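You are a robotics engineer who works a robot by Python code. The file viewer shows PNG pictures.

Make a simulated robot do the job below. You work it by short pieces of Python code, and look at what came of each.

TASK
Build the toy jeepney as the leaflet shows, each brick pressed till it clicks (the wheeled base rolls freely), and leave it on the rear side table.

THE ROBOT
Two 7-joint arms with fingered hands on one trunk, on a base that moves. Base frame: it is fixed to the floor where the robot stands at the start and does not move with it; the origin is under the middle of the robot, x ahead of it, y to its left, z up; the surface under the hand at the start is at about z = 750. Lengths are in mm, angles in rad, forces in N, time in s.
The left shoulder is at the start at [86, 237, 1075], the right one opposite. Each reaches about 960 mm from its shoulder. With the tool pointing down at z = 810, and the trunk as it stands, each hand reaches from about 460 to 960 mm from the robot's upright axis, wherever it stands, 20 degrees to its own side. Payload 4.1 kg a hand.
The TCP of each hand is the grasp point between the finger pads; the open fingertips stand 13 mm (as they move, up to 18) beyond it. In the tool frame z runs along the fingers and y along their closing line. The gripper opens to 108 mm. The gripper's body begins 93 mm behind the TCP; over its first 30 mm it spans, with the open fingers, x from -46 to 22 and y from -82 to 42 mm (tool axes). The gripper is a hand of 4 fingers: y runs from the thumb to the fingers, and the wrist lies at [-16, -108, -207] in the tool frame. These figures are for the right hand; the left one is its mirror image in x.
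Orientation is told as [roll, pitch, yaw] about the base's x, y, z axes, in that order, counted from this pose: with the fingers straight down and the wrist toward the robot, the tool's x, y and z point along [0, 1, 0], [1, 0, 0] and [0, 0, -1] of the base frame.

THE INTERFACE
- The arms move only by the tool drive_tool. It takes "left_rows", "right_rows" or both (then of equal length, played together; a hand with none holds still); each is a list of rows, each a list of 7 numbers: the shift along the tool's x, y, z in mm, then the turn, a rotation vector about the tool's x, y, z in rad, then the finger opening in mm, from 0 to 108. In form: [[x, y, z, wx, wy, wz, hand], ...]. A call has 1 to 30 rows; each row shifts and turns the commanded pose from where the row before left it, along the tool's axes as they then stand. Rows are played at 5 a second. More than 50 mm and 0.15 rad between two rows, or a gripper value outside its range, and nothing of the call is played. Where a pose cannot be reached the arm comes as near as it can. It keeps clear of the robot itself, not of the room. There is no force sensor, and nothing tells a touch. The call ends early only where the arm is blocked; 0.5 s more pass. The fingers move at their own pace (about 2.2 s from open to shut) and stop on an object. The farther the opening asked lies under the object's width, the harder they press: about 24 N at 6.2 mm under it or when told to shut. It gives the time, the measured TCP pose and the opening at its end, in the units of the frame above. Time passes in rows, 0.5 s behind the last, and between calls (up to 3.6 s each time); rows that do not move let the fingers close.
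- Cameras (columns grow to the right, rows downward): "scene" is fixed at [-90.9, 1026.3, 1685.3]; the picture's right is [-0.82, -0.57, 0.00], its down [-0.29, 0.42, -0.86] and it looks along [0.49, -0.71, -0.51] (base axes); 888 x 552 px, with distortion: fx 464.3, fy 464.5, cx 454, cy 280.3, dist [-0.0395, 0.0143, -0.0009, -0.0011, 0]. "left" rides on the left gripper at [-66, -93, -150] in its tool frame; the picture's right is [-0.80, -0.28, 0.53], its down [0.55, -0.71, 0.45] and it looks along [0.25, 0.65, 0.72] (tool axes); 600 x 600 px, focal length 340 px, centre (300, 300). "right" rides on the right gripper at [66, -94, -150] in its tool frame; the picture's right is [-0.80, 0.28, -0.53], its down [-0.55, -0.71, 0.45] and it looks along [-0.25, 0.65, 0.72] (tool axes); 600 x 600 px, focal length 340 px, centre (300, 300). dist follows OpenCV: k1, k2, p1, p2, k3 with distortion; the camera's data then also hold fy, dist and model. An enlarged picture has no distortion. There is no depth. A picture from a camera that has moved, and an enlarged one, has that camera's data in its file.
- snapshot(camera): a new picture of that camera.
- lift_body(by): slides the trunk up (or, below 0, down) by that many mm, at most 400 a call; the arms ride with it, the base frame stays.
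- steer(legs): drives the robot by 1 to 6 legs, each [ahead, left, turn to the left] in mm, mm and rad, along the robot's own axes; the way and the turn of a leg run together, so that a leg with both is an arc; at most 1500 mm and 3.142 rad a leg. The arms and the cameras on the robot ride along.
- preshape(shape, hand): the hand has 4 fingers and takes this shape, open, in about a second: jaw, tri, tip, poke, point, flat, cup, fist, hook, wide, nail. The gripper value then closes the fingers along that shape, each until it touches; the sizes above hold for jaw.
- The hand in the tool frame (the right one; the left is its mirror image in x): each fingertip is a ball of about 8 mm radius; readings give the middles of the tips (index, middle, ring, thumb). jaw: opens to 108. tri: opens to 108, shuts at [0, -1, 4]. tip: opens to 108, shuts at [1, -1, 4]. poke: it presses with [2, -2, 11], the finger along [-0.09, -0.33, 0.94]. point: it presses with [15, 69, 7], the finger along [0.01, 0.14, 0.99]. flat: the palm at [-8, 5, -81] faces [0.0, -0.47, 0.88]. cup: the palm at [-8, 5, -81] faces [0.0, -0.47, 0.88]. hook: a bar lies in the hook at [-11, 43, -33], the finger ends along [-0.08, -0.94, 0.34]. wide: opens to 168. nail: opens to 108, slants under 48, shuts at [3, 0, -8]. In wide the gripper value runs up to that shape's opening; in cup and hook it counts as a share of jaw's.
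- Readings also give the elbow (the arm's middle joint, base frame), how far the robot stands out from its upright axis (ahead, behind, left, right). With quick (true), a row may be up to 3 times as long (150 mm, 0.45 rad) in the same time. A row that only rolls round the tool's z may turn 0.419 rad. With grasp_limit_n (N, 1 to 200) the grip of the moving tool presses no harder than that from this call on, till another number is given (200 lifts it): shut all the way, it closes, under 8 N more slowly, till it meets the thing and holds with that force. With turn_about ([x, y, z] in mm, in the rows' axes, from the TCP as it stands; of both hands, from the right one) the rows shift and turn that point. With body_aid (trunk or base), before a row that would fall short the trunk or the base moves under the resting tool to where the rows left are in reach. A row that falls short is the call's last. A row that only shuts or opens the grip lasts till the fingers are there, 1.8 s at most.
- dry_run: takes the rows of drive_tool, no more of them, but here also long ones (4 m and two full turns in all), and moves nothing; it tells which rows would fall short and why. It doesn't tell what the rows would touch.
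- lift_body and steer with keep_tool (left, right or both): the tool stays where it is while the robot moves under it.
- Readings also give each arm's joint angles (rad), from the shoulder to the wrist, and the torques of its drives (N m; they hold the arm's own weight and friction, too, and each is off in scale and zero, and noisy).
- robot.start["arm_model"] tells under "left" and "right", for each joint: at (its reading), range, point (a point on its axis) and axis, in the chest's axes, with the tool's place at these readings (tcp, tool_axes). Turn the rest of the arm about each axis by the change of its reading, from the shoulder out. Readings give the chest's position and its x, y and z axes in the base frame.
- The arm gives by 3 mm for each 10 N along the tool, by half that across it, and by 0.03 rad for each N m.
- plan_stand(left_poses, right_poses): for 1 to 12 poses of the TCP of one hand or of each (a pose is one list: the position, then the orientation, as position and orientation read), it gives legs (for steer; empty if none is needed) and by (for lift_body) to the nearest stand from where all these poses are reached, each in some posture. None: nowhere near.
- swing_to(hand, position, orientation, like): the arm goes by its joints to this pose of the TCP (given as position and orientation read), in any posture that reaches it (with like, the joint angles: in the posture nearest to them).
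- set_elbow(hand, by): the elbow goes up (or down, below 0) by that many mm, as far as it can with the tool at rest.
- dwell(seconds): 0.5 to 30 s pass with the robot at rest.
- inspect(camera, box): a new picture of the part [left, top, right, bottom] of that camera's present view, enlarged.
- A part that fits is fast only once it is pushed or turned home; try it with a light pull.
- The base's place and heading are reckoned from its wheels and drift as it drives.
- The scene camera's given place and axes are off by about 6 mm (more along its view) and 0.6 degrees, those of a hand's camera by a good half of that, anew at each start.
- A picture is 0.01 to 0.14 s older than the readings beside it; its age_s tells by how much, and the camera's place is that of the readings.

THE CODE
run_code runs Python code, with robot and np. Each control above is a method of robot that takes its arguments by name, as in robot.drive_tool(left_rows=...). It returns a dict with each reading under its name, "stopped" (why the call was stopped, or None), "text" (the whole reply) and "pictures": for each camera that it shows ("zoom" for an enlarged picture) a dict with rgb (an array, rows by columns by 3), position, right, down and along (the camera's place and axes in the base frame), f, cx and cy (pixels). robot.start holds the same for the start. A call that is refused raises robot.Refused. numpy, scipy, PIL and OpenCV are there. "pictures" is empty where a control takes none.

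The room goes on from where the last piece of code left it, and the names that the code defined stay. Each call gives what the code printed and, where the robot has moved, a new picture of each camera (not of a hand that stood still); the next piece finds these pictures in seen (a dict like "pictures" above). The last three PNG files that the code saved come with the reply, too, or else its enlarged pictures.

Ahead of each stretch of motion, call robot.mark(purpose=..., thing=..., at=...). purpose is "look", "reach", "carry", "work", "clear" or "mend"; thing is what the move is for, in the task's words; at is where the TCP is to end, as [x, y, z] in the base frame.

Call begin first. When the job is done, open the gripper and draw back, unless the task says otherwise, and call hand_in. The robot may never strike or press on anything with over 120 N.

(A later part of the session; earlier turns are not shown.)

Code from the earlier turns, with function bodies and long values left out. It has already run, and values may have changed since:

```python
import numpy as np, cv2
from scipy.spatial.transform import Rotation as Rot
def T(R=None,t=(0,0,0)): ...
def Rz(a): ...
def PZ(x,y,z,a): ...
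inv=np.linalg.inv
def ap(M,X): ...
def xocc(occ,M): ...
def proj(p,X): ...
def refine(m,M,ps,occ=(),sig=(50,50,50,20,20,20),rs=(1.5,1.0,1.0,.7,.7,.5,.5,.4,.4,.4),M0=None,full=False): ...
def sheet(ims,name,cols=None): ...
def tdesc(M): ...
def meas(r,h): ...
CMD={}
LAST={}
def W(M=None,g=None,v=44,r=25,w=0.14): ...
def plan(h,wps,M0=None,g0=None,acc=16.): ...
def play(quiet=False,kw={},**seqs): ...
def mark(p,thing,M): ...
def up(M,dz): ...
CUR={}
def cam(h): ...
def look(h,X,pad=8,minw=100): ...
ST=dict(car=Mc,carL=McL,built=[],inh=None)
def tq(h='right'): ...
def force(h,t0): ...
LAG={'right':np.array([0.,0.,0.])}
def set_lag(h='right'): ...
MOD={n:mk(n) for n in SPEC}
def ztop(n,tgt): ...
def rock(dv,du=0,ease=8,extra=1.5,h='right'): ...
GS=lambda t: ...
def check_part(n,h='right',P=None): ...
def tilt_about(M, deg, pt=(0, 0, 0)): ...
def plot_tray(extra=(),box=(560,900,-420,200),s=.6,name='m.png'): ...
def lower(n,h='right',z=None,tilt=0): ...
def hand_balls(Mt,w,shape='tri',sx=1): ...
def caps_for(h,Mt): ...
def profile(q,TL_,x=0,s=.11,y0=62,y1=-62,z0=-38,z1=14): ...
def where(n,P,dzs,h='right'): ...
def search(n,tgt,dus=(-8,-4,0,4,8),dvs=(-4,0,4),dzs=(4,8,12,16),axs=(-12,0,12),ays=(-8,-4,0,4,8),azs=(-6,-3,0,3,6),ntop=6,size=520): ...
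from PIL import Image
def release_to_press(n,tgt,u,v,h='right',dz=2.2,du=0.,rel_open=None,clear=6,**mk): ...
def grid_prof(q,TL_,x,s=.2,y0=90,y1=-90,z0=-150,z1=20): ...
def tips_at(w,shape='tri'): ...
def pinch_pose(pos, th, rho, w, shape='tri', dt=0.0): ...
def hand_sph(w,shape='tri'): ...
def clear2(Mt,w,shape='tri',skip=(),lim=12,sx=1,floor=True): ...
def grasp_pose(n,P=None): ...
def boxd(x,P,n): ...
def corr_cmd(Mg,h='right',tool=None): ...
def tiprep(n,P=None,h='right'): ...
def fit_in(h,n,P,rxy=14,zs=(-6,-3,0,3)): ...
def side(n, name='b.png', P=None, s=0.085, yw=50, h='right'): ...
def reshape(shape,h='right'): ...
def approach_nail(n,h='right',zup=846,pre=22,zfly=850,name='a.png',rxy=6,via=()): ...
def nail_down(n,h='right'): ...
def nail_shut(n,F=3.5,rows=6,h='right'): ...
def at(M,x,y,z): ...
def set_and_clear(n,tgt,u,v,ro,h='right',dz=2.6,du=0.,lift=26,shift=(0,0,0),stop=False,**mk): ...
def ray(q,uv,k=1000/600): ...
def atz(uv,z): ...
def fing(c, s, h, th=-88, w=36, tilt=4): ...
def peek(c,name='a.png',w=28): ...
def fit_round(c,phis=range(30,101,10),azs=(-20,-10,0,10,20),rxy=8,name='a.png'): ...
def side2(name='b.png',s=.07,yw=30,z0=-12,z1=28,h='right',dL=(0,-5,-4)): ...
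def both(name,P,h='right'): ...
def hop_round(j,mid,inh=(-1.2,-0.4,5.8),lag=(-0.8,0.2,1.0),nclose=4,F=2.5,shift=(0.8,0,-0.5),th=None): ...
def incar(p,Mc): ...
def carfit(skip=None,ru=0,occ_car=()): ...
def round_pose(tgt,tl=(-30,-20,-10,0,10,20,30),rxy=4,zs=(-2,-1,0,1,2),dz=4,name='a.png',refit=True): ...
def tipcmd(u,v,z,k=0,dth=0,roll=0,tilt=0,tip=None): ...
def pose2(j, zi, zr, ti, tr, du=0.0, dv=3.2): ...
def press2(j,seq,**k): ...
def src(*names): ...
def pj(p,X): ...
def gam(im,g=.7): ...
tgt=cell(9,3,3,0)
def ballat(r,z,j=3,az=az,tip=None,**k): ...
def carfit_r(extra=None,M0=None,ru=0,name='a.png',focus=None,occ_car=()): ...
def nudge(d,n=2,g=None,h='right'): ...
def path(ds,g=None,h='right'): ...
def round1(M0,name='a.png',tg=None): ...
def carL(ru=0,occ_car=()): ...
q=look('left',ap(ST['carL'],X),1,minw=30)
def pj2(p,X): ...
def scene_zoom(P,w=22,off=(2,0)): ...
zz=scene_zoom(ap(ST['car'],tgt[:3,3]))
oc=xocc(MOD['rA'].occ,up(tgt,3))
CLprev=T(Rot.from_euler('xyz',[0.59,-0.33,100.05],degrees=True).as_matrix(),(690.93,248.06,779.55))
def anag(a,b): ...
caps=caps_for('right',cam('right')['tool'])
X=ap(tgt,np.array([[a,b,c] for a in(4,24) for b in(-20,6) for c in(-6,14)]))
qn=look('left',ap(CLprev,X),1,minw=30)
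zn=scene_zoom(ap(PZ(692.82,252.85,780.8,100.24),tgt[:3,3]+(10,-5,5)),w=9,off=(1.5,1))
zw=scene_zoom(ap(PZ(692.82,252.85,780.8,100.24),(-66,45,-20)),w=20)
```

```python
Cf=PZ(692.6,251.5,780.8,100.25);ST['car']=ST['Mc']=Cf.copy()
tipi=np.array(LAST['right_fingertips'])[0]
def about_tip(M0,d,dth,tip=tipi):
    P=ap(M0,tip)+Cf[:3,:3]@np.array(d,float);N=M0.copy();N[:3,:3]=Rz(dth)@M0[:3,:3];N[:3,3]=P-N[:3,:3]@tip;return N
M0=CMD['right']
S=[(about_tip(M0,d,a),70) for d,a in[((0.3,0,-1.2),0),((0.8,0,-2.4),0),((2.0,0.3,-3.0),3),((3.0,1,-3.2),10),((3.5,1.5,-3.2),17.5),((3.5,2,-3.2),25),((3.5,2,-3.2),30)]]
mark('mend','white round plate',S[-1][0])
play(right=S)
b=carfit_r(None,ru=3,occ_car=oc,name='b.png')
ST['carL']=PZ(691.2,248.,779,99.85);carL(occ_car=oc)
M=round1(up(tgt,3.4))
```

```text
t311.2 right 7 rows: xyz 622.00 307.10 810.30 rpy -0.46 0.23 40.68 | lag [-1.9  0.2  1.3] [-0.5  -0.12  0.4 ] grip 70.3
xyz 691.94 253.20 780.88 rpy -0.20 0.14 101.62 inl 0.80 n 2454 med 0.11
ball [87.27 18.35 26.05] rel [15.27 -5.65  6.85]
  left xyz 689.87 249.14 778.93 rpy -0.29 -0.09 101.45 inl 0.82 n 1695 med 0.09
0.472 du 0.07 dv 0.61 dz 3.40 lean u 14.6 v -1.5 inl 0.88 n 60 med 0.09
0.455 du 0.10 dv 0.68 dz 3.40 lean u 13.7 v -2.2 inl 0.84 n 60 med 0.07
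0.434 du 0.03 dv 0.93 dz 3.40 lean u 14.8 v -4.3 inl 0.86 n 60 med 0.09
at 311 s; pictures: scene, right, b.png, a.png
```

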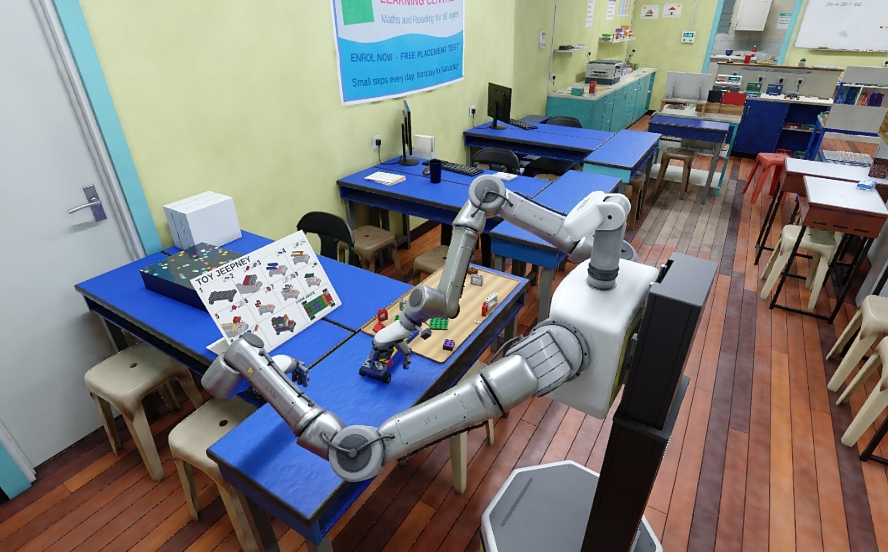

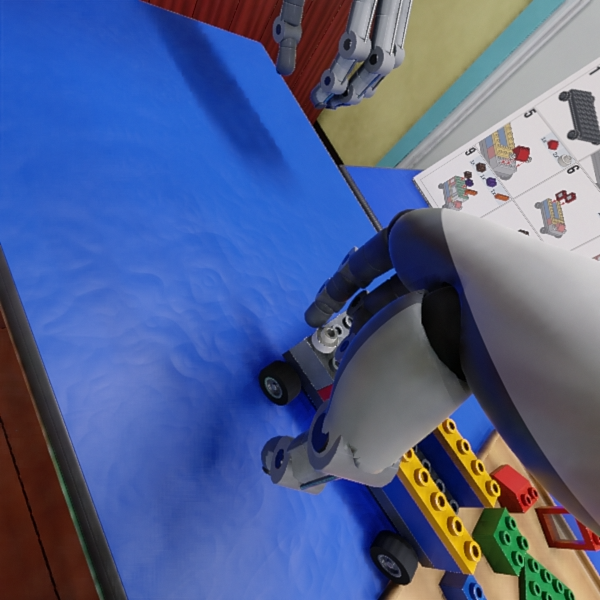

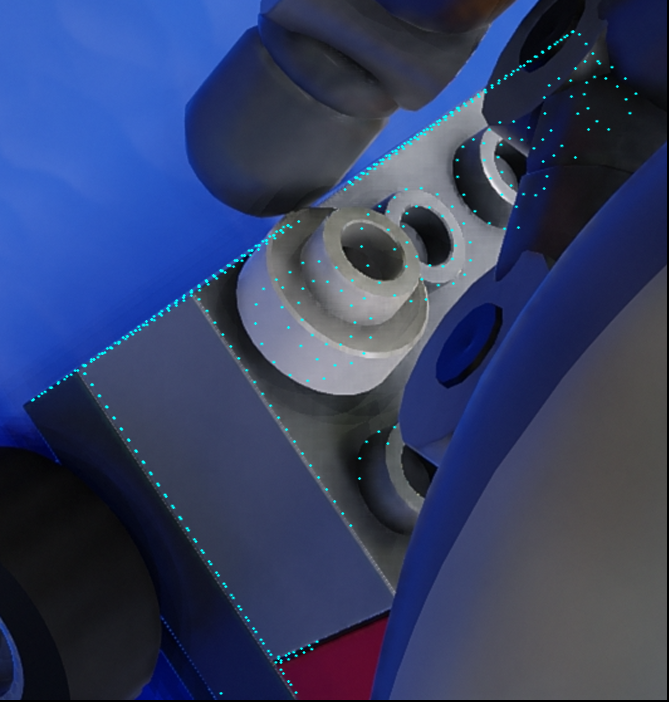

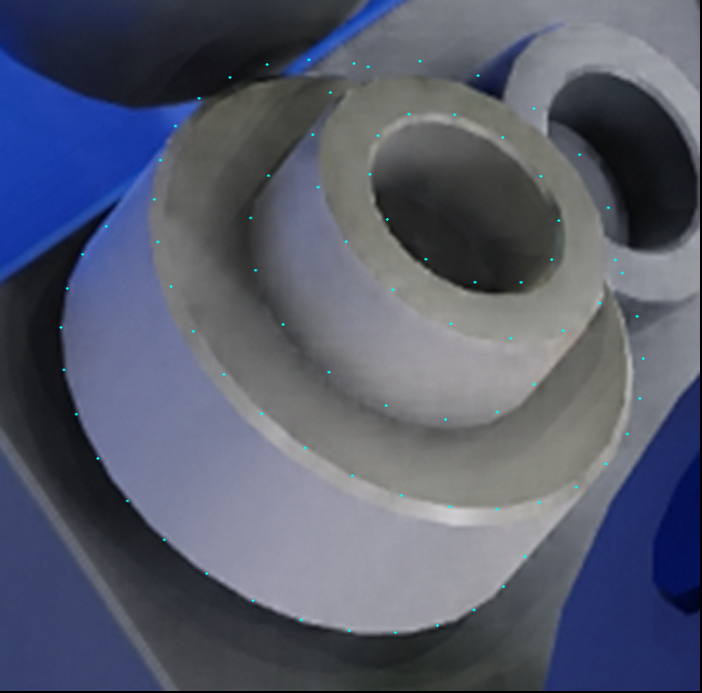

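```python
path([(-0.2,1.2,0.4),(-0.3,1.0,0.6),(-0.3,0.8,0.6)])
b=carfit_r(None,ru=2,occ_car=oc,name='b.png')
carL(occ_car=oc)
M=round1(up(tgt,3.6))
```

```text
t312.0 right 3 rows: xyz 619.20 305.90 812.10 rpy -0.29 0.29 40.39 | lag [-1.9  0.4  1.5] [-0.4   0.03  0.12] grip 70.3
xyz 690.21 251.84 781.70 rpy -0.11 -0.12 101.72 inl 0.65 n 2507 med 0.12
ball [89.48 20.83 28.13] rel [17.48 -3.17  8.93]
  left xyz 690.03 250.00 779.80 rpy -0.34 -0.17 101.70 inl 0.84 n 1839 med 0.10
0.459 du -0.70 dv 0.31 dz 3.60 lean u 12.1 v 2.8 inl 0.86 n 62 med 0.07
0.449 du -0.90 dv 0.74 dz 3.60 lean u 14.8 v -1.7 inl 0.85 n 60 med 0.07
0.434 du -0.72 dv 0.47 dz 3.60 lean u 12.8 v 1.2 inl 0.91 n 61 med 0.07
at 318 s; pictures: scene, right, b.png, a.png
```

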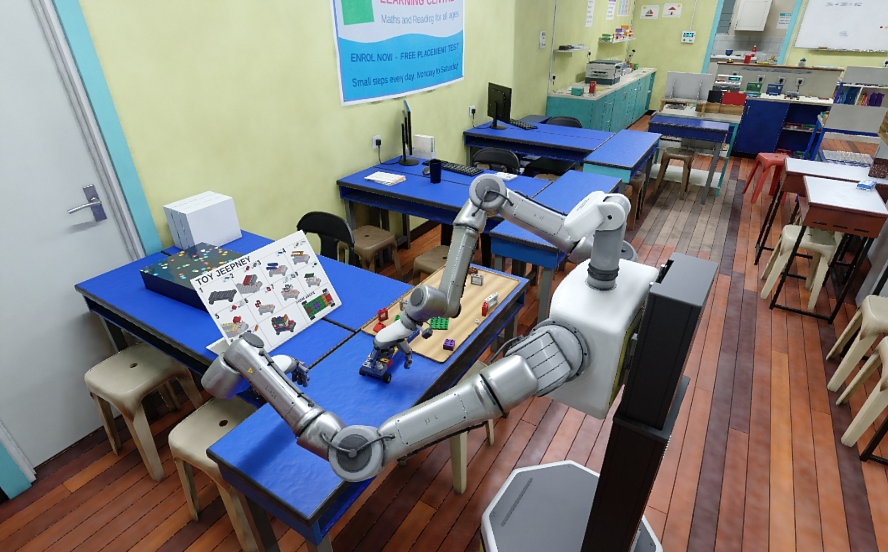

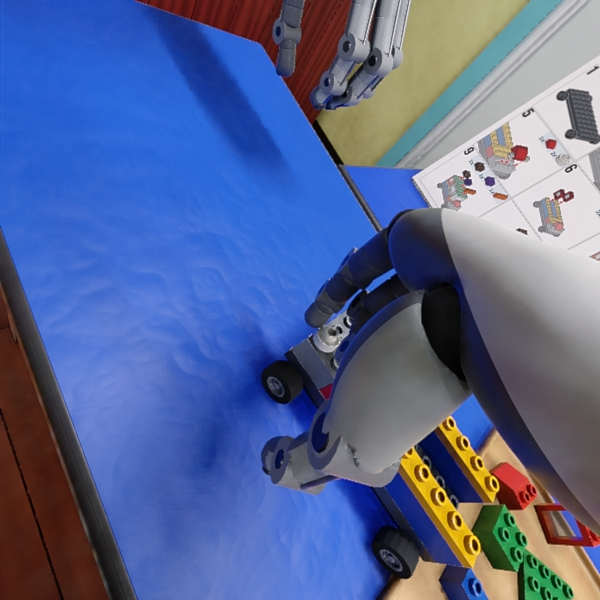

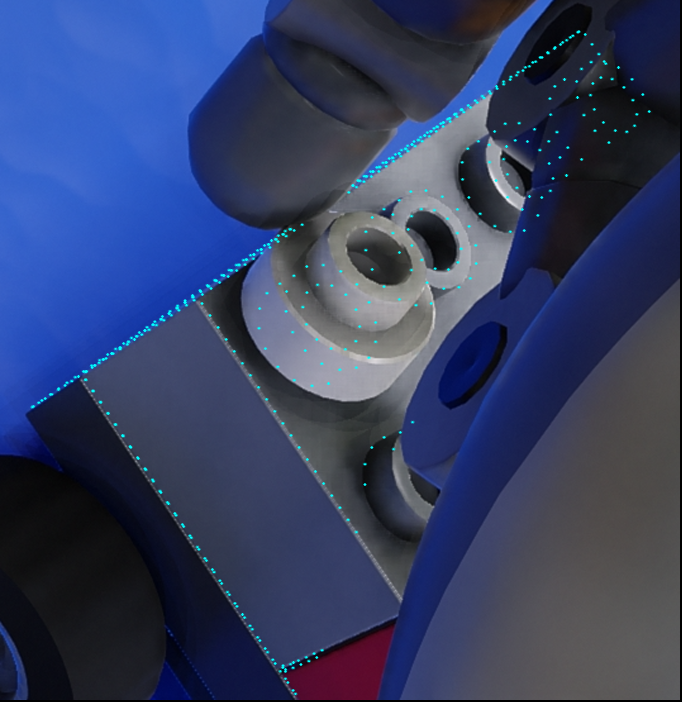

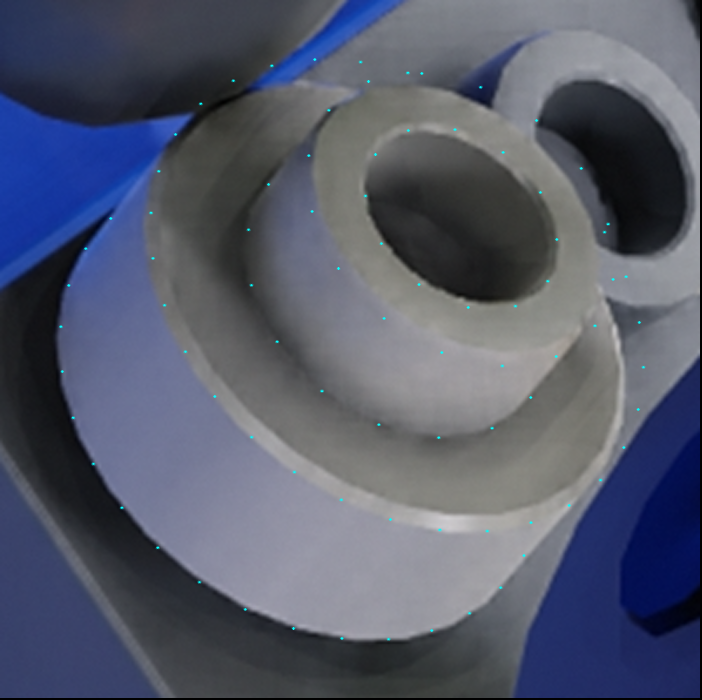

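```python
CUR.clear()
b=carfit_r(None,M0=PZ(690.5,252.5,781,101.6),ru=3,occ_car=oc,name='c.png');carL(occ_car=oc)
print(tdesc(meas(LAST,'right')),tdesc(cam('right')['tool']))
X=ap(tgt,np.array([[a,b_,c] for a in(-12,26) for b_ in(-20,14) for c in(-6,20)]))
qL=incar(look('left',ap(ST['carL'],X),1,minw=30),ST['carL']);qR=incar(look('right',ap(ST['car'],X),1,minw=30),ST['car'])
def drawball(q,P,r=7.7):
    im=gam(q['rgb'],.6).copy();uv=proj(q,np.array([P]))[0];d=(P-q['position'])@q['along']
    v=P-q['position'];v/=np.linalg.norm(v);e1=np.cross(v,[0,0,1.]);e1/=np.linalg.norm(e1);e2=np.cross(v,e1)
    for a in np.arange(0,6.28,.15):
        p_=proj(q,np.array([P+r*(np.cos(a)*e1+np.sin(a)*e2)]))[0];cv2.circle(im,(int(p_[0]),int(p_[1])),1,(255,60,60),-1)
    return im
zn=scene_zoom(ap(PZ(692.82,252.85,780.8,100.24),tgt[:3,3]+(10,-5,5)),w=9,off=(1.5,1))
sheet([drawball(qL,b),drawball(qR,b)],'a.png');Image.fromarray(gam(zn,.6)).save('b.png')
```

```text
xyz 691.21 250.76 780.88 rpy -0.15 0.13 102.01 inl 0.83 n 2396 med 0.09
ball [89.74 20.4  27.78] rel [17.74 -3.6   8.58]
  left xyz 689.97 249.62 779.68 rpy -0.33 -0.16 101.58 inl 0.82 n 1825 med 0.10
xyz 619.20 305.90 812.10 rpy -0.29 0.29 40.39 xyz 620.20 305.99 812.31 rpy -0.14 0.27 40.35
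at 325 s; pictures: c.png, a.png, b.png
```

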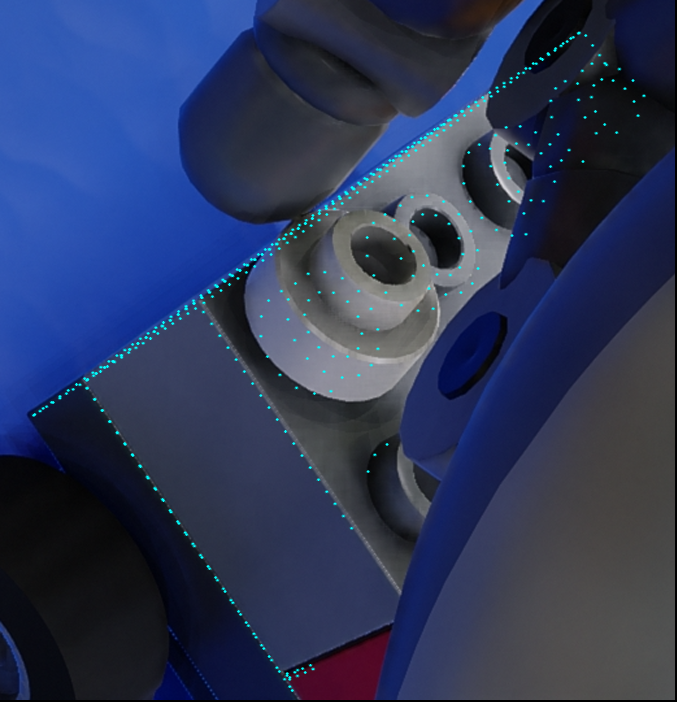

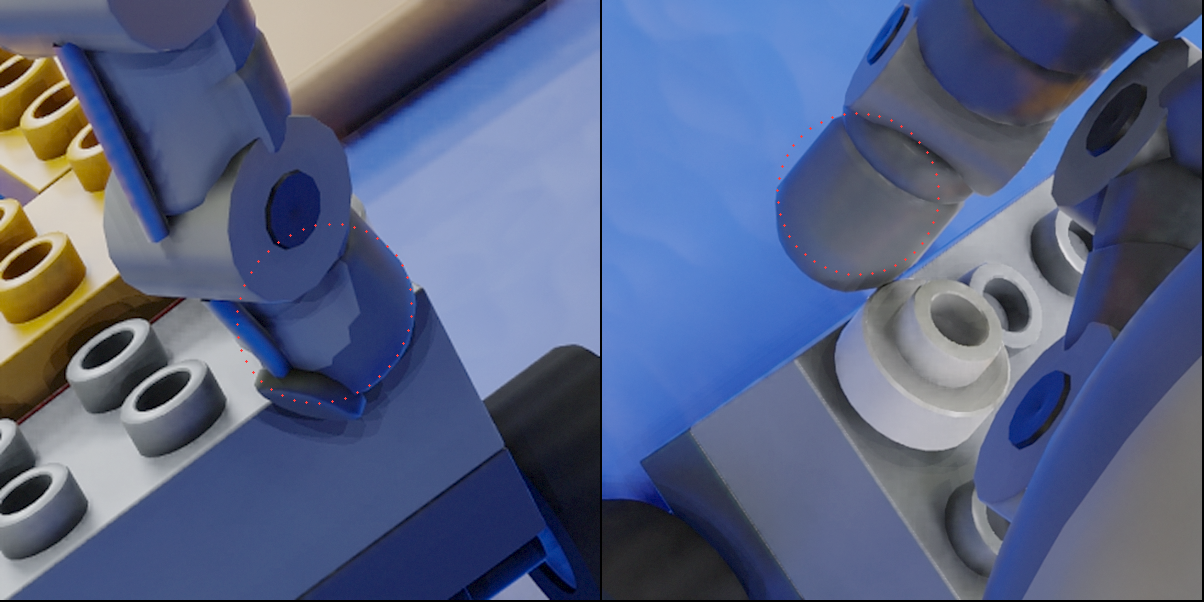

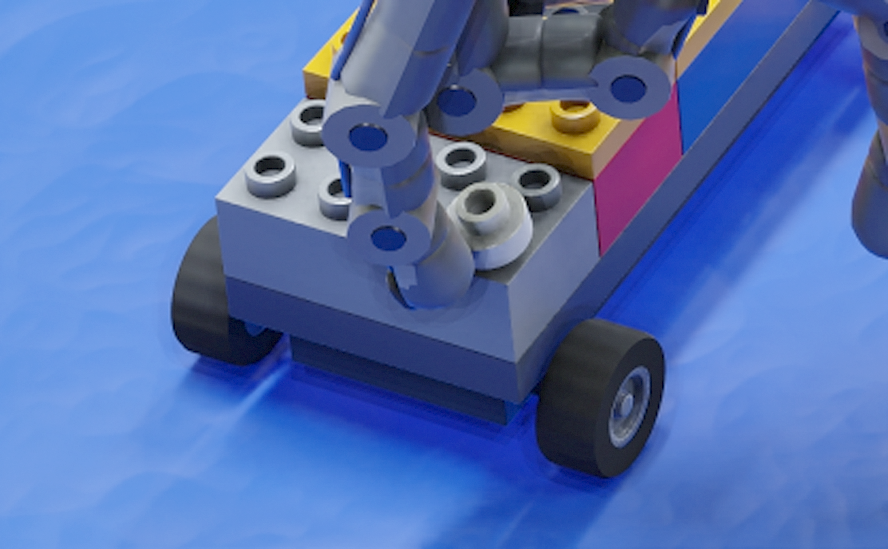

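```python
CUR.clear()
b=carfit_r(None,ru=2,occ_car=oc,name='c.png');carL(occ_car=oc)
M=round1(up(tgt,3.2))
m=MOD['rA'];X=ap(tgt,np.array([[a,b_,c] for a in(-13,13) for b_ in(-13,13) for c in(0,17)]))
p=incar(look('right',ap(ST['car'],X),1,minw=30),ST['car']);p['caps']=[(c,r*.8) for c,r in p['caps']]
M2,info=refine(m,M,[p],sig=(20,20,20,20,20,20),rs=(1,.7,.7,.5,.5,.4,.4,.3));a=M2[:3,2]
print('free du %.2f dv %.2f dz %.2f lean u %.1f v %.1f'%(*(M2[:3,3]-tgt[:3,3]),np.degrees(np.arcsin(a[0])),np.degrees(np.arcsin(a[1]))),info)
print(LAST['time'],robot.snapshot(camera='right').keys())
```

```text
xyz 691.11 250.76 780.90 rpy -0.17 0.19 101.89 inl 0.82 n 2596 med 0.09
ball [89.65 20.46 27.86] rel [17.65 -3.54  8.66]
  left xyz 689.86 249.90 779.79 rpy -0.37 -0.17 101.53 inl 0.81 n 1822 med 0.10
0.447 du 0.34 dv -0.13 dz 3.20 lean u 12.8 v -2.8 inl 0.91 n 60 med 0.09
0.444 du 0.34 dv -0.15 dz 3.20 lean u 12.9 v -2.7 inl 0.90 n 60 med 0.11
0.429 du 0.12 dv -0.25 dz 3.20 lean u 15.1 v -2.0 inl 0.90 n 60 med 0.11
free du 0.10 dv -1.97 dz 1.04 lean u 13.6 v -3.3 inl 0.95 n 60 med 0.03
312.0 dict_keys(['stopped', 'text', 'taken', 'pictures'])
at 333 s; pictures: c.png, a.png
```

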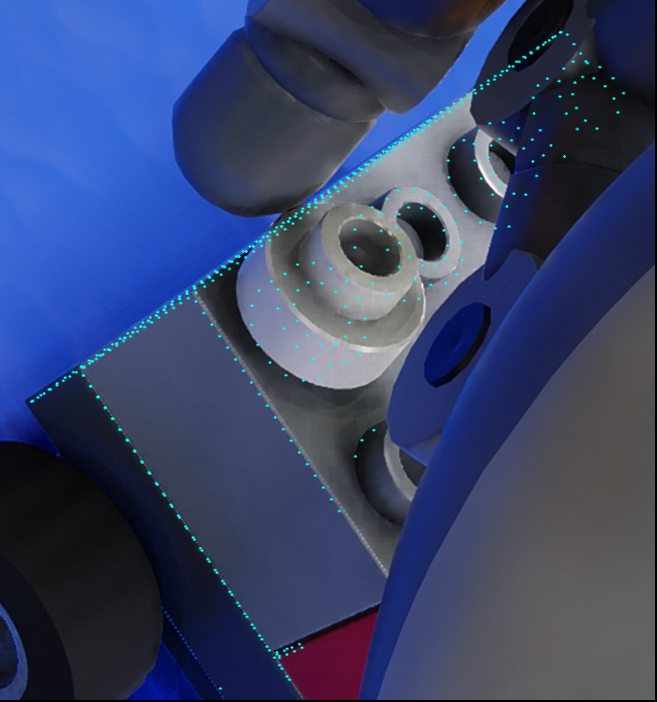

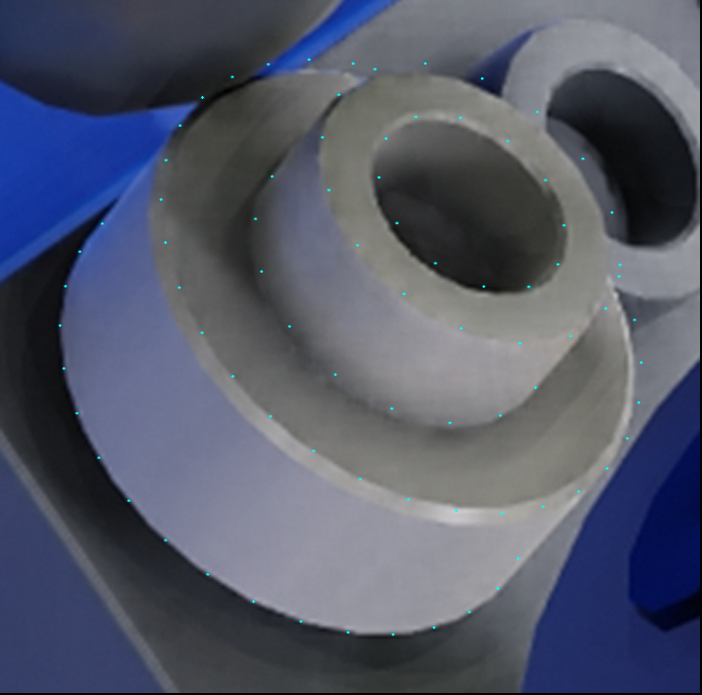

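```python
X=ap(tgt,np.array([[a,b_,c] for a in(-40,26) for b_ in(-60,30) for c in(-30,20)]))
CLfix=PZ(689.9,249.5,779.3,101.5)
qa=look('left',ap(CLfix,X),1,minw=30);za=scene_zoom(ap(PZ(692.82,252.85,780.8,100.24),(0,20,0)),w=32)
path([(-1.1,0.1,0.2),(-1.0,0.1,0.2)])
b=carfit_r(None,ru=2,occ_car=oc,name='c.png')
M=round1(up(tgt,3.4))
qb=look('left',ap(CLfix,X),1,minw=30);zb=scene_zoom(ap(PZ(692.82,252.85,780.8,100.24),(0,20,0)),w=32)
sheet([anag(qa['rgb'],qb['rgb']),cv2.resize(anag(za,zb),(900,556))],'b.png');print(LAST['right_fingertips'])
```

```text
t335.7 right 2 rows: xyz 619.80 304.50 812.20 rpy -0.29 0.17 40.39 | lag [-1.5  1.1  1.2] [-0.33 -0.05  0.12] grip 71.0
xyz 691.04 250.46 780.30 rpy -0.12 0.21 101.84 inl 0.86 n 2541 med 0.12
ball [87.64 20.78 27.63] rel [15.64 -3.22  8.43]
0.449 du -1.02 dv -0.13 dz 3.40 lean u 12.5 v -2.2 inl 0.83 n 60 med 0.05
0.428 du -1.00 dv -0.64 dz 3.40 lean u 11.9 v 2.7 inl 0.85 n 62 med 0.08
0.427 du -1.10 dv 0.28 dz 3.40 lean u 12.8 v -5.6 inl 0.89 n 60 med 0.11
[[0.0, 43.1, 3.7], [-9.6, -3.8, -50.9], [-26.6, -8.5, -60.3], [-5.1, -42.8, 2.1]]
at 340 s; pictures: scene, c.png, a.png, b.png
```

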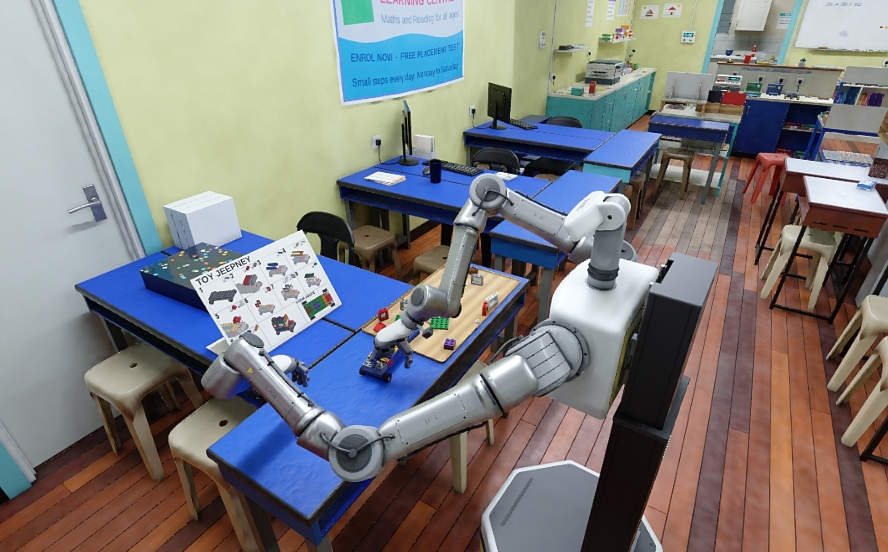

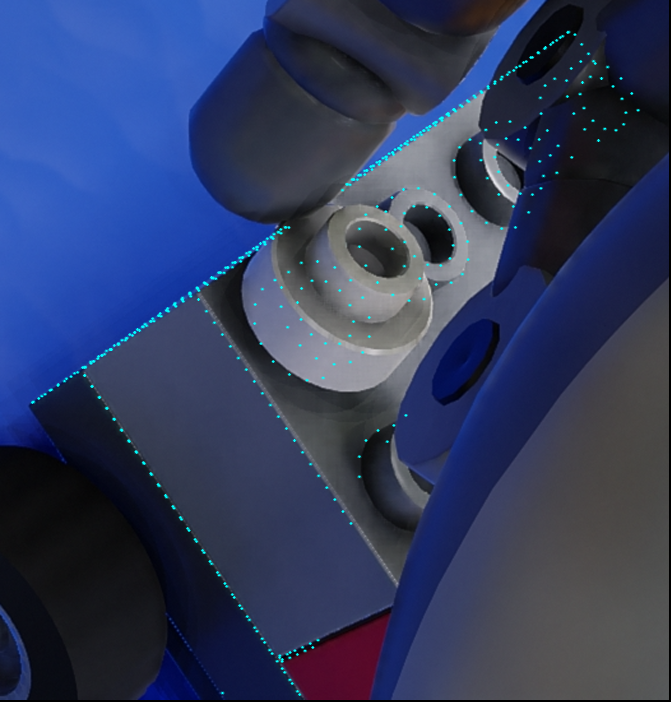

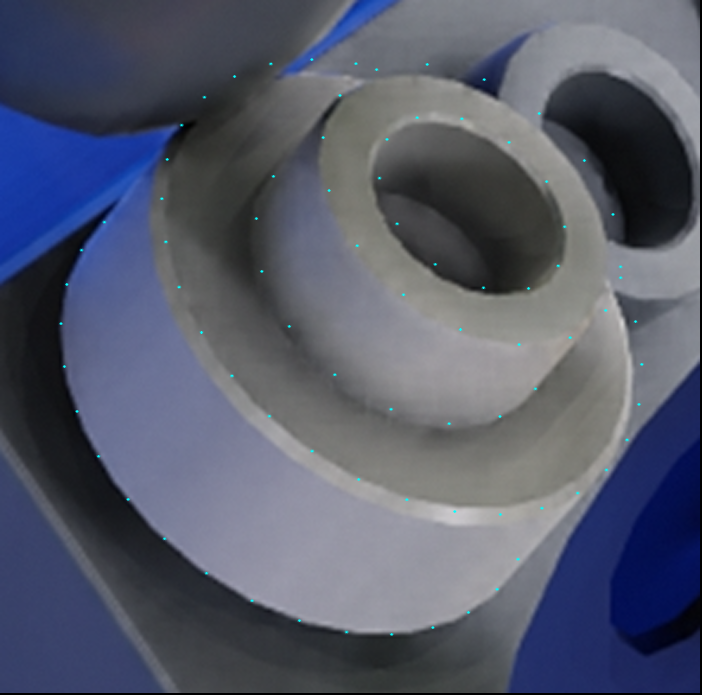

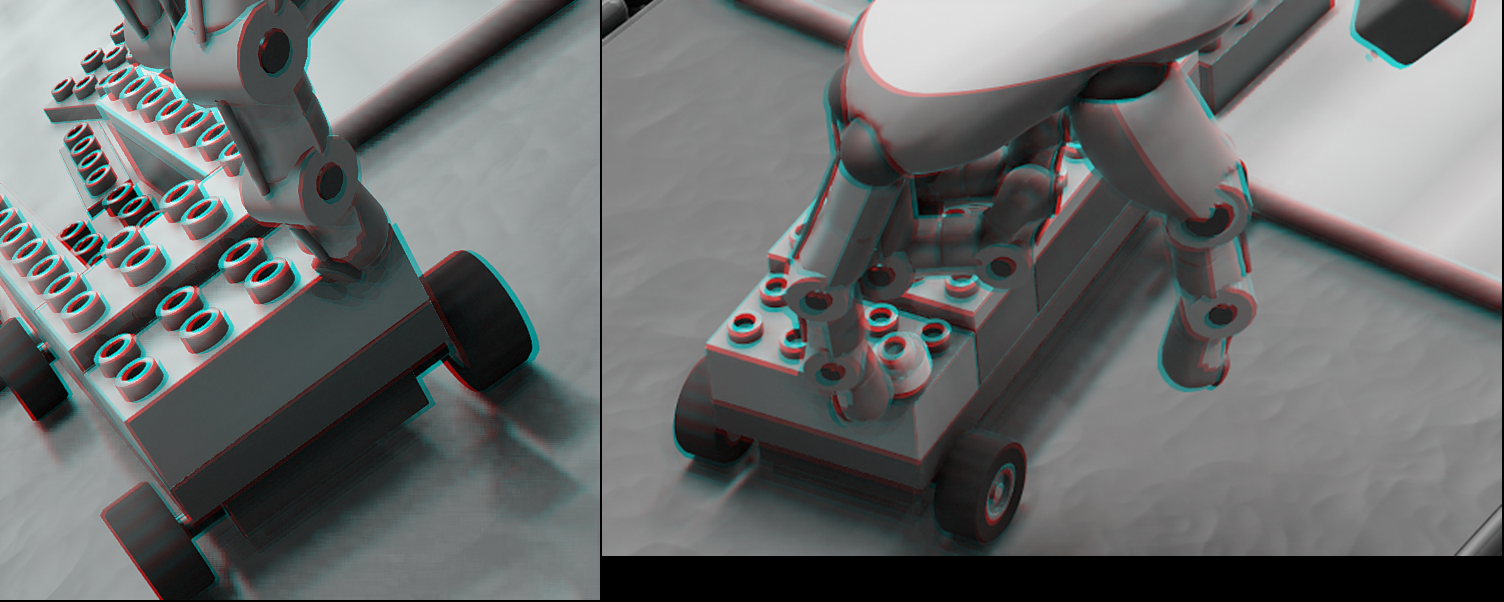

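```python
path([(1.0,0,0.3),(1.0,0,0.9),(0.2,0,2.0),(-0.3,0,1.9)])
b=carfit_r(None,ru=2,occ_car=oc,name='c.png')
M=round1(up(tgt,3.2));print(LAST['right_fingertips'])
```

```text
t341.4 right 4 rows: xyz 619.80 305.10 816.20 rpy -0.17 0.29 40.39 | lag [-1.1 -0.2  0.1] [-0.32  0.11  0.12] grip 70.7
xyz 692.40 249.33 781.21 rpy -0.10 0.25 102.19 inl 0.88 n 2456 med 0.10
ball [89.98 21.99 31.48] rel [17.98 -2.01 12.28]
0.484 du -0.06 dv -0.15 dz 3.20 lean u 13.8 v -2.0 inl 0.85 n 61 med 0.05
0.470 du -0.02 dv -0.14 dz 3.20 lean u 13.1 v -2.2 inl 0.84 n 61 med 0.04
0.463 du 0.07 dv -0.54 dz 3.20 lean u 11.8 v 2.4 inl 0.86 n 63 med 0.08
[[0.2, 41.1, 4.3], [-9.6, -3.8, -50.9], [-26.6, -8.5, -60.3], [-5.1, -42.8, 2.1]]
at 341 s; pictures: scene, right, c.png, a.png
```

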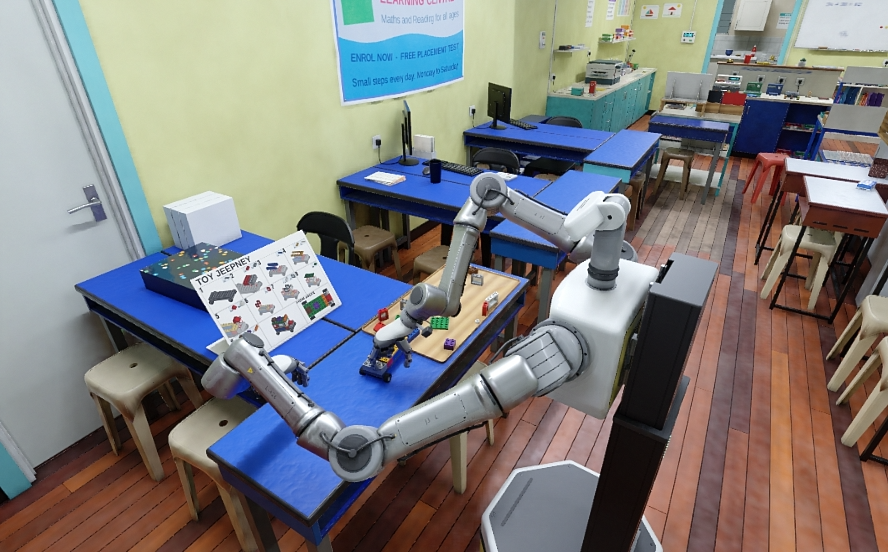

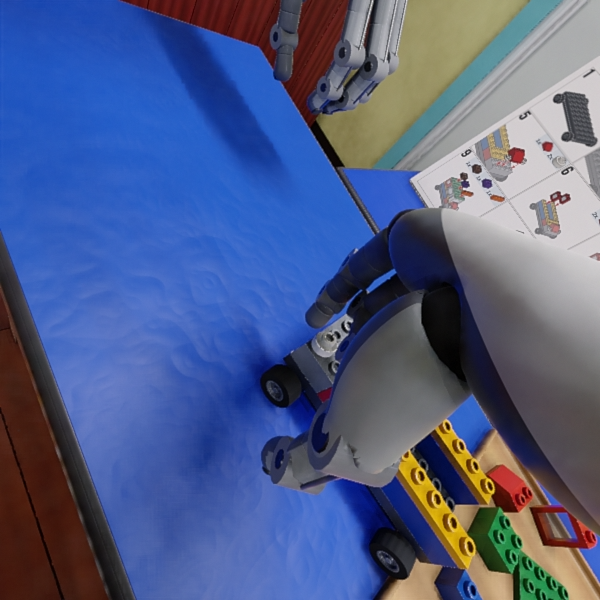

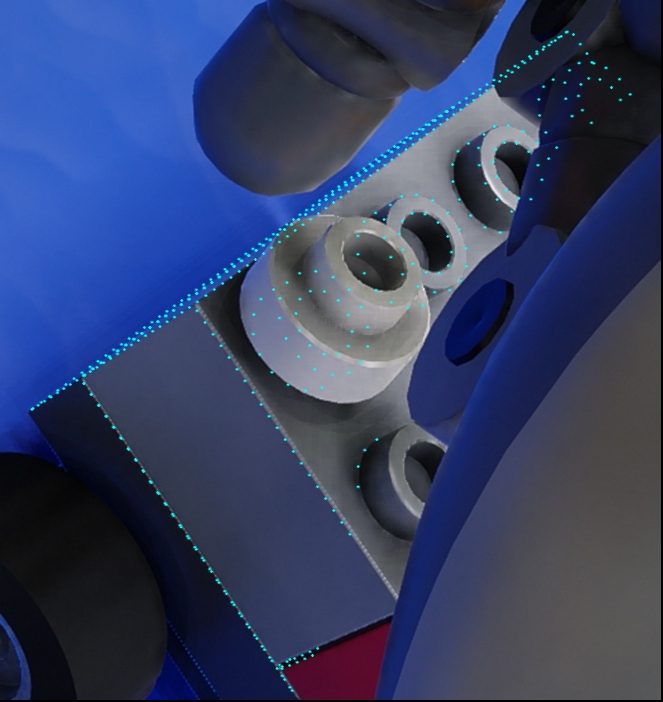

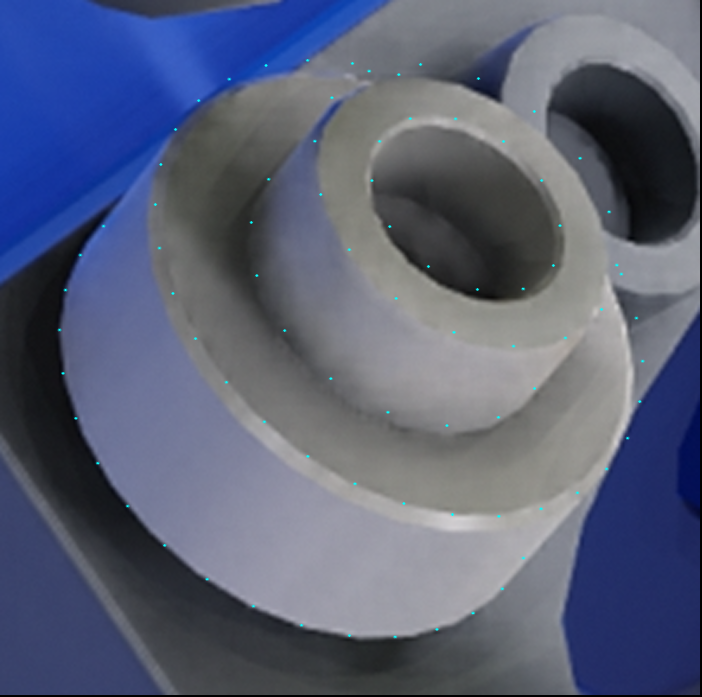

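```python
LAG['right']=np.array([-1.,0,1.])
tipn=np.array([0.,42.3,3.7])
A1=tipcmd(72+14,24,19.2+26,dth=20,tip=tipn);A2=tipcmd(72-1,24+3.2,19.2+30,tip=tipn)
mark('mend','white round plate',A2)
play(right=plan('right',[W(A1,70),W(A2,70)]))
ST['carL']=PZ(690.2,248.,779,101.7)
carfit(ru=0,occ_car=oc)
M=round_pose(tgt,dz=3,refit=False,tl=(-20,-10,0,10,20),rxy=2)
```

```text
t343.1 right 7 rows: xyz 609.40 304.10 835.50 rpy -0.17 0.00 12.55 | lag [-1.1  0.   2.4] [-0.17 -0.04  0.36] grip 70.7
  right xyz 691.55 248.86 781.48 rpy 0.26 0.12 102.06 inl 0.90 n 817 med 0.09
  left xyz 691.03 248.56 779.85 rpy -0.39 -0.15 101.70 inl 0.79 n 2062 med 0.10
=> du -0.22 dv -0.43 dz 2.71 lean u 13.8 v -0.6 inl 0.75 n 119 med 0.11
   tips [[71.0, 27.4, 48.7], [60.9, 72.5, 103.7], [43.8, 77.1, 113.1], [65.0, 111.3, 50.6]]
at 343 s; pictures: scene, right, a.png
```

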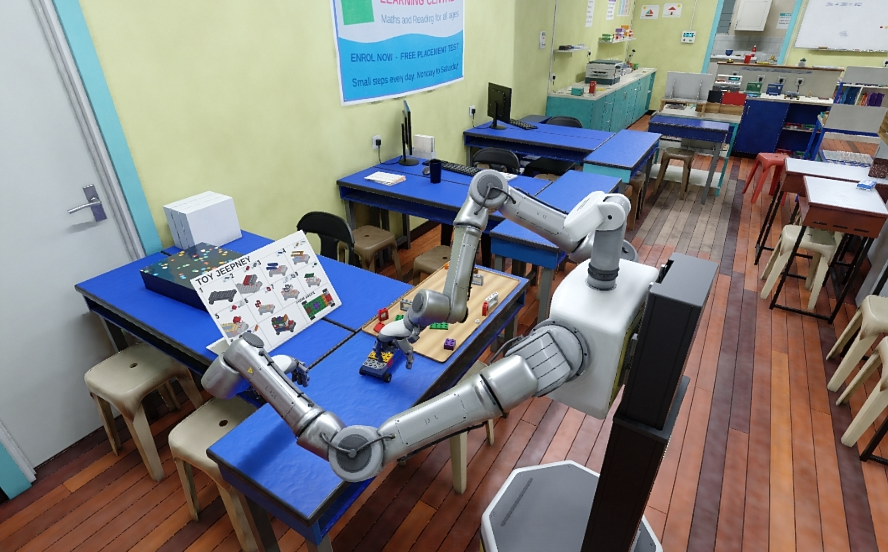

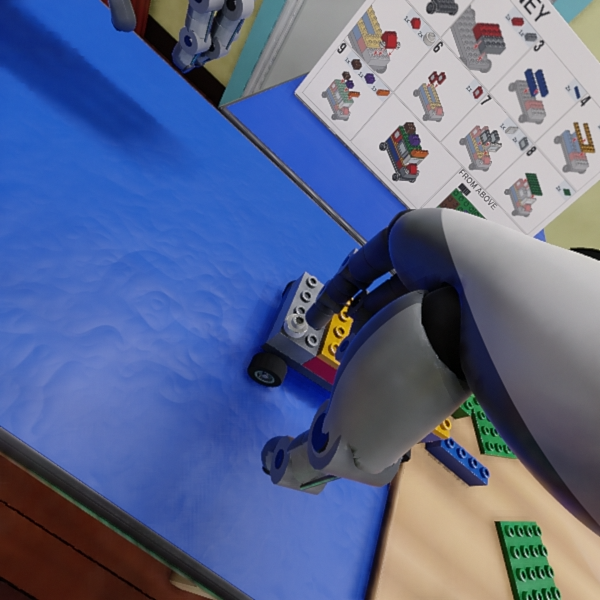

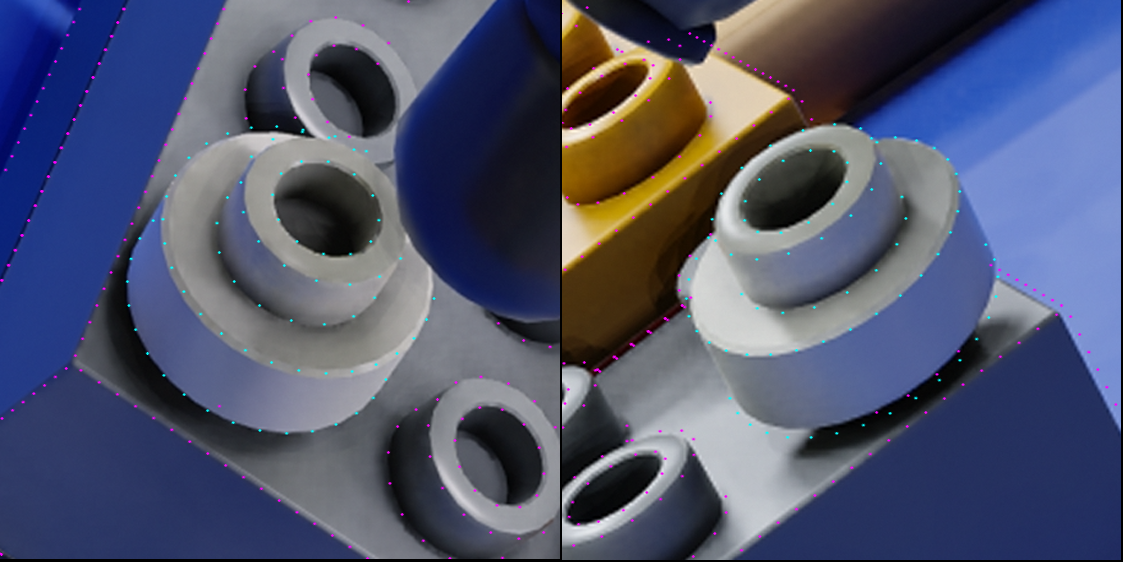

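```python
set_lag();ST['t0']=tq().copy();print(LAG)
def rp(z,u=72.,v=26.6,roll=-6): return tipcmd(u,v,19.2+z,roll=roll,tip=tipn)
S=[(rp(27,roll=-3),70),(rp(24.5),70),(rp(23),70),(rp(21.8),70)]
mark('work','white round plate',S[-1][0])
play(right=S);print(force('right',ST['t0']))
ST['carL']=PZ(690.6,247.8,779,101.7)
carfit(ru=0,occ_car=oc)
M=round_pose(tgt,dz=3,refit=False,tl=(-20,-10,0,10,20),rxy=2)
```

```text
{'right': array([-0.44288909, -0.44046328,  1.38775151])}
t344.2 right 4 rows: xyz 608.30 306.00 825.80 rpy -5.79 -0.34 12.55 | lag [-1.2  0.3  1. ] [ 0.28 -0.29  0.49] grip 70.5
[-3.5 -1.4  6.1]
  right xyz 692.33 249.59 780.52 rpy 0.24 -0.01 101.96 inl 0.88 n 785 med 0.09
  left xyz 691.10 248.71 779.89 rpy -0.38 -0.16 101.69 inl 0.80 n 1946 med 0.09
=> du -0.22 dv -0.29 dz 2.82 lean u 14.2 v -2.4 inl 0.77 n 105 med 0.13
   tips [[70.5, 26.7, 41.9], [67.7, 73.2, 96.8], [51.6, 77.8, 107.8], [66.5, 111.7, 43.3]]
at 344 s; pictures: scene, right, a.png
```

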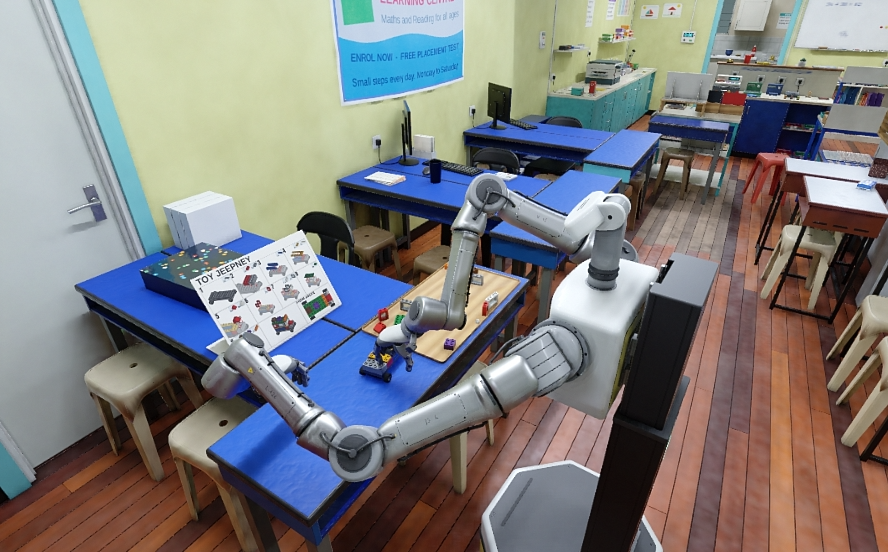

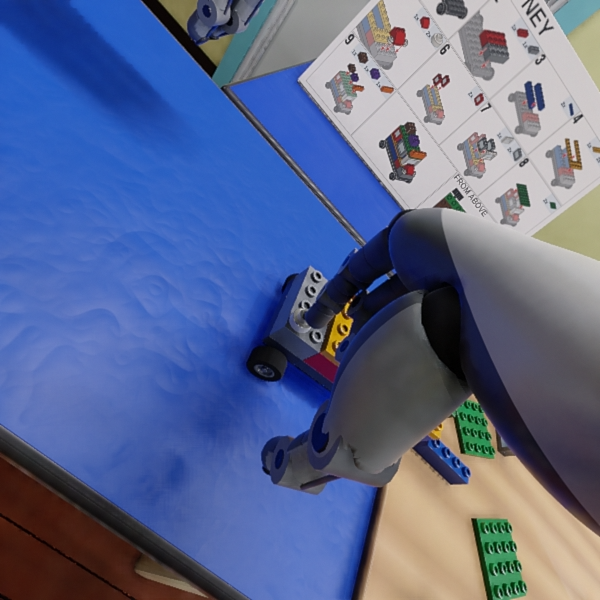

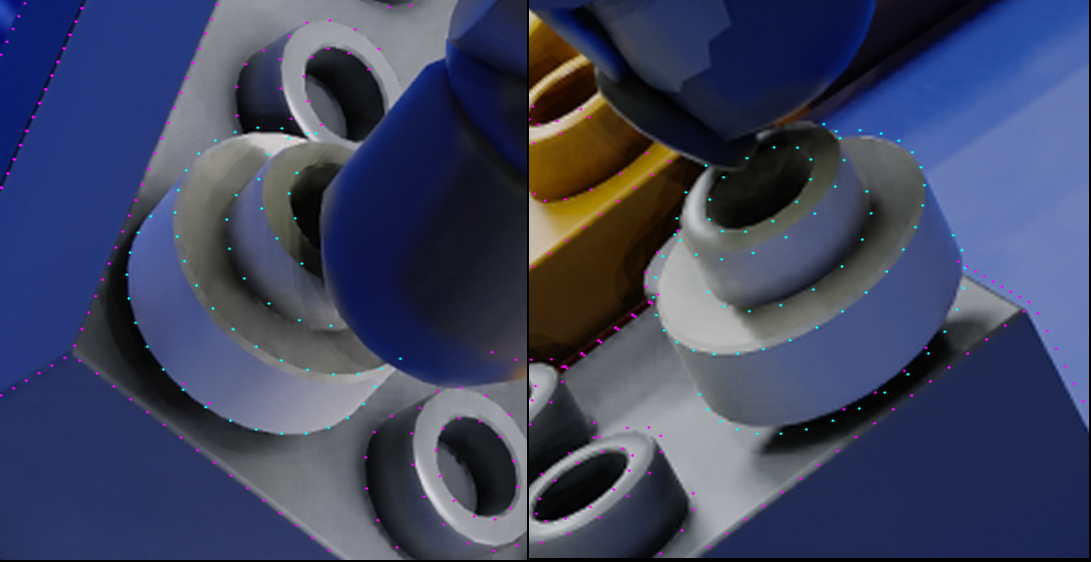

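```python
def pressmore(dz,du=0.,dv=0.,n=3):
    path([(du/n,dv/n,-dz/n)]*n);print(force('right',ST['t0']))
    carfit(ru=0,occ_car=oc);return round_pose(tgt,dz=2,refit=False,tl=(-10,0,10,20),rxy=2)
M=pressmore(3.2,-0.6,0.3)
```

```text
t345.3 right 3 rows: xyz 608.70 305.20 824.90 rpy -5.96 -0.17 12.61 | lag [-0.6  0.2  3.3] [ 0.08 -0.16  0.55] grip 69.5
[-2.   1.3  5. ]
  right xyz 692.92 248.61 781.72 rpy 0.11 0.14 101.92 inl 0.87 n 779 med 0.09
  left xyz 691.02 249.07 780.00 rpy -0.38 -0.15 101.72 inl 0.81 n 1938 med 0.08
=> du 0.13 dv -0.32 dz 1.27 lean u 9.4 v -1.8 inl 0.82 n 107 med 0.09
   tips [[71.9, 25.4, 40.5], [67.7, 73.3, 95.1], [51.7, 77.9, 106.2], [66.4, 111.9, 41.6]]
at 346 s; pictures: scene, a.png
```

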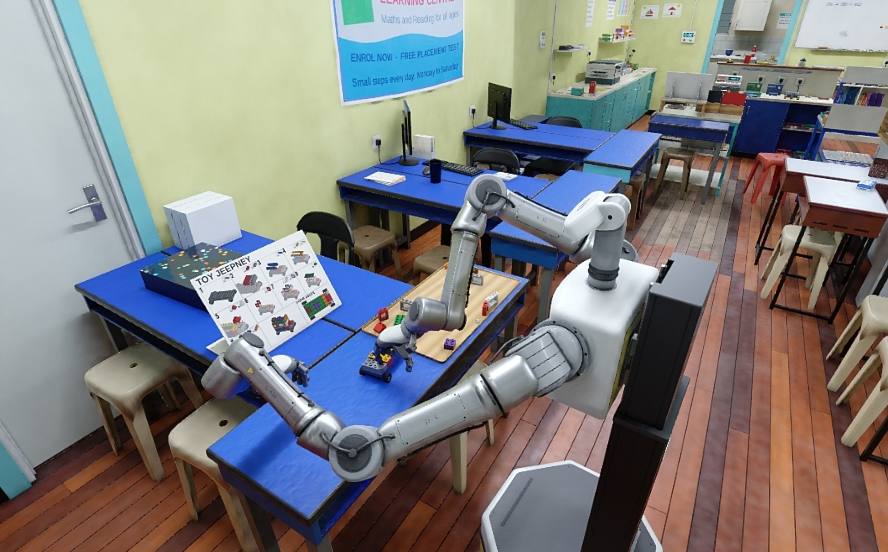

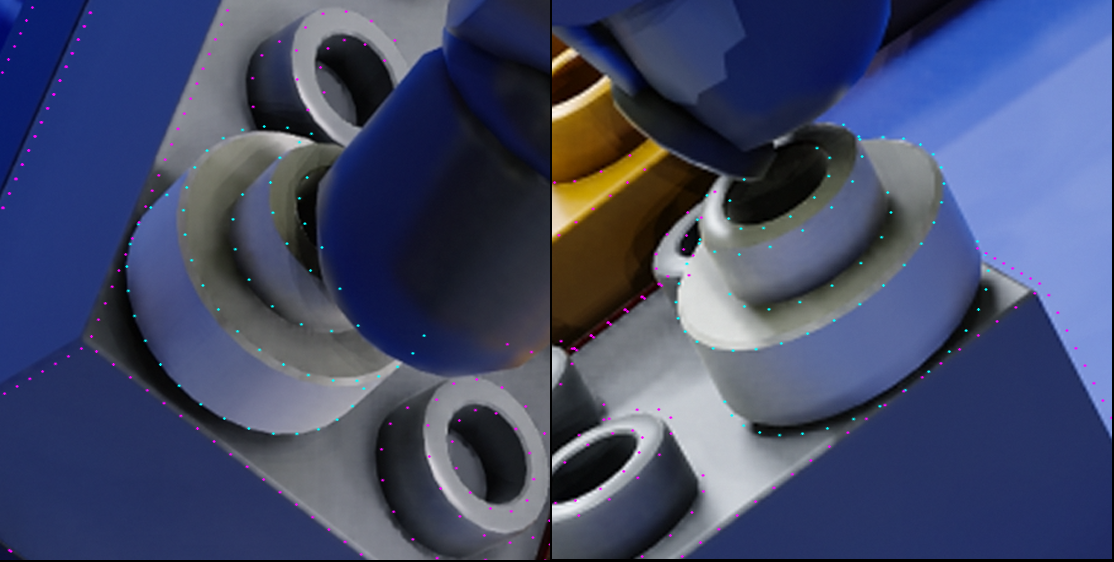

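```python
M=pressmore(4.0,-0.9,0.4)
```

```text
t347.3 right 3 rows: xyz 609.20 305.20 823.10 rpy -6.02 -0.63 12.61 | lag [0.1 1.1 5.5] [ 0.12 -0.62  0.55] grip 70.2
[-3.3 -0.  11.8]
  right xyz 691.75 249.70 781.15 rpy 0.18 0.09 102.07 inl 0.85 n 786 med 0.09
  left xyz 690.81 249.94 780.03 rpy -0.38 -0.15 101.72 inl 0.81 n 1960 med 0.08
=> du -0.09 dv -0.39 dz -0.16 lean u -0.2 v 0.1 inl 0.83 n 105 med 0.13
   tips [[70.5, 25.8, 39.6], [66.6, 73.8, 93.6], [50.6, 78.5, 104.6], [65.3, 112.0, 39.9]]
at 348 s; pictures: scene, a.png
```

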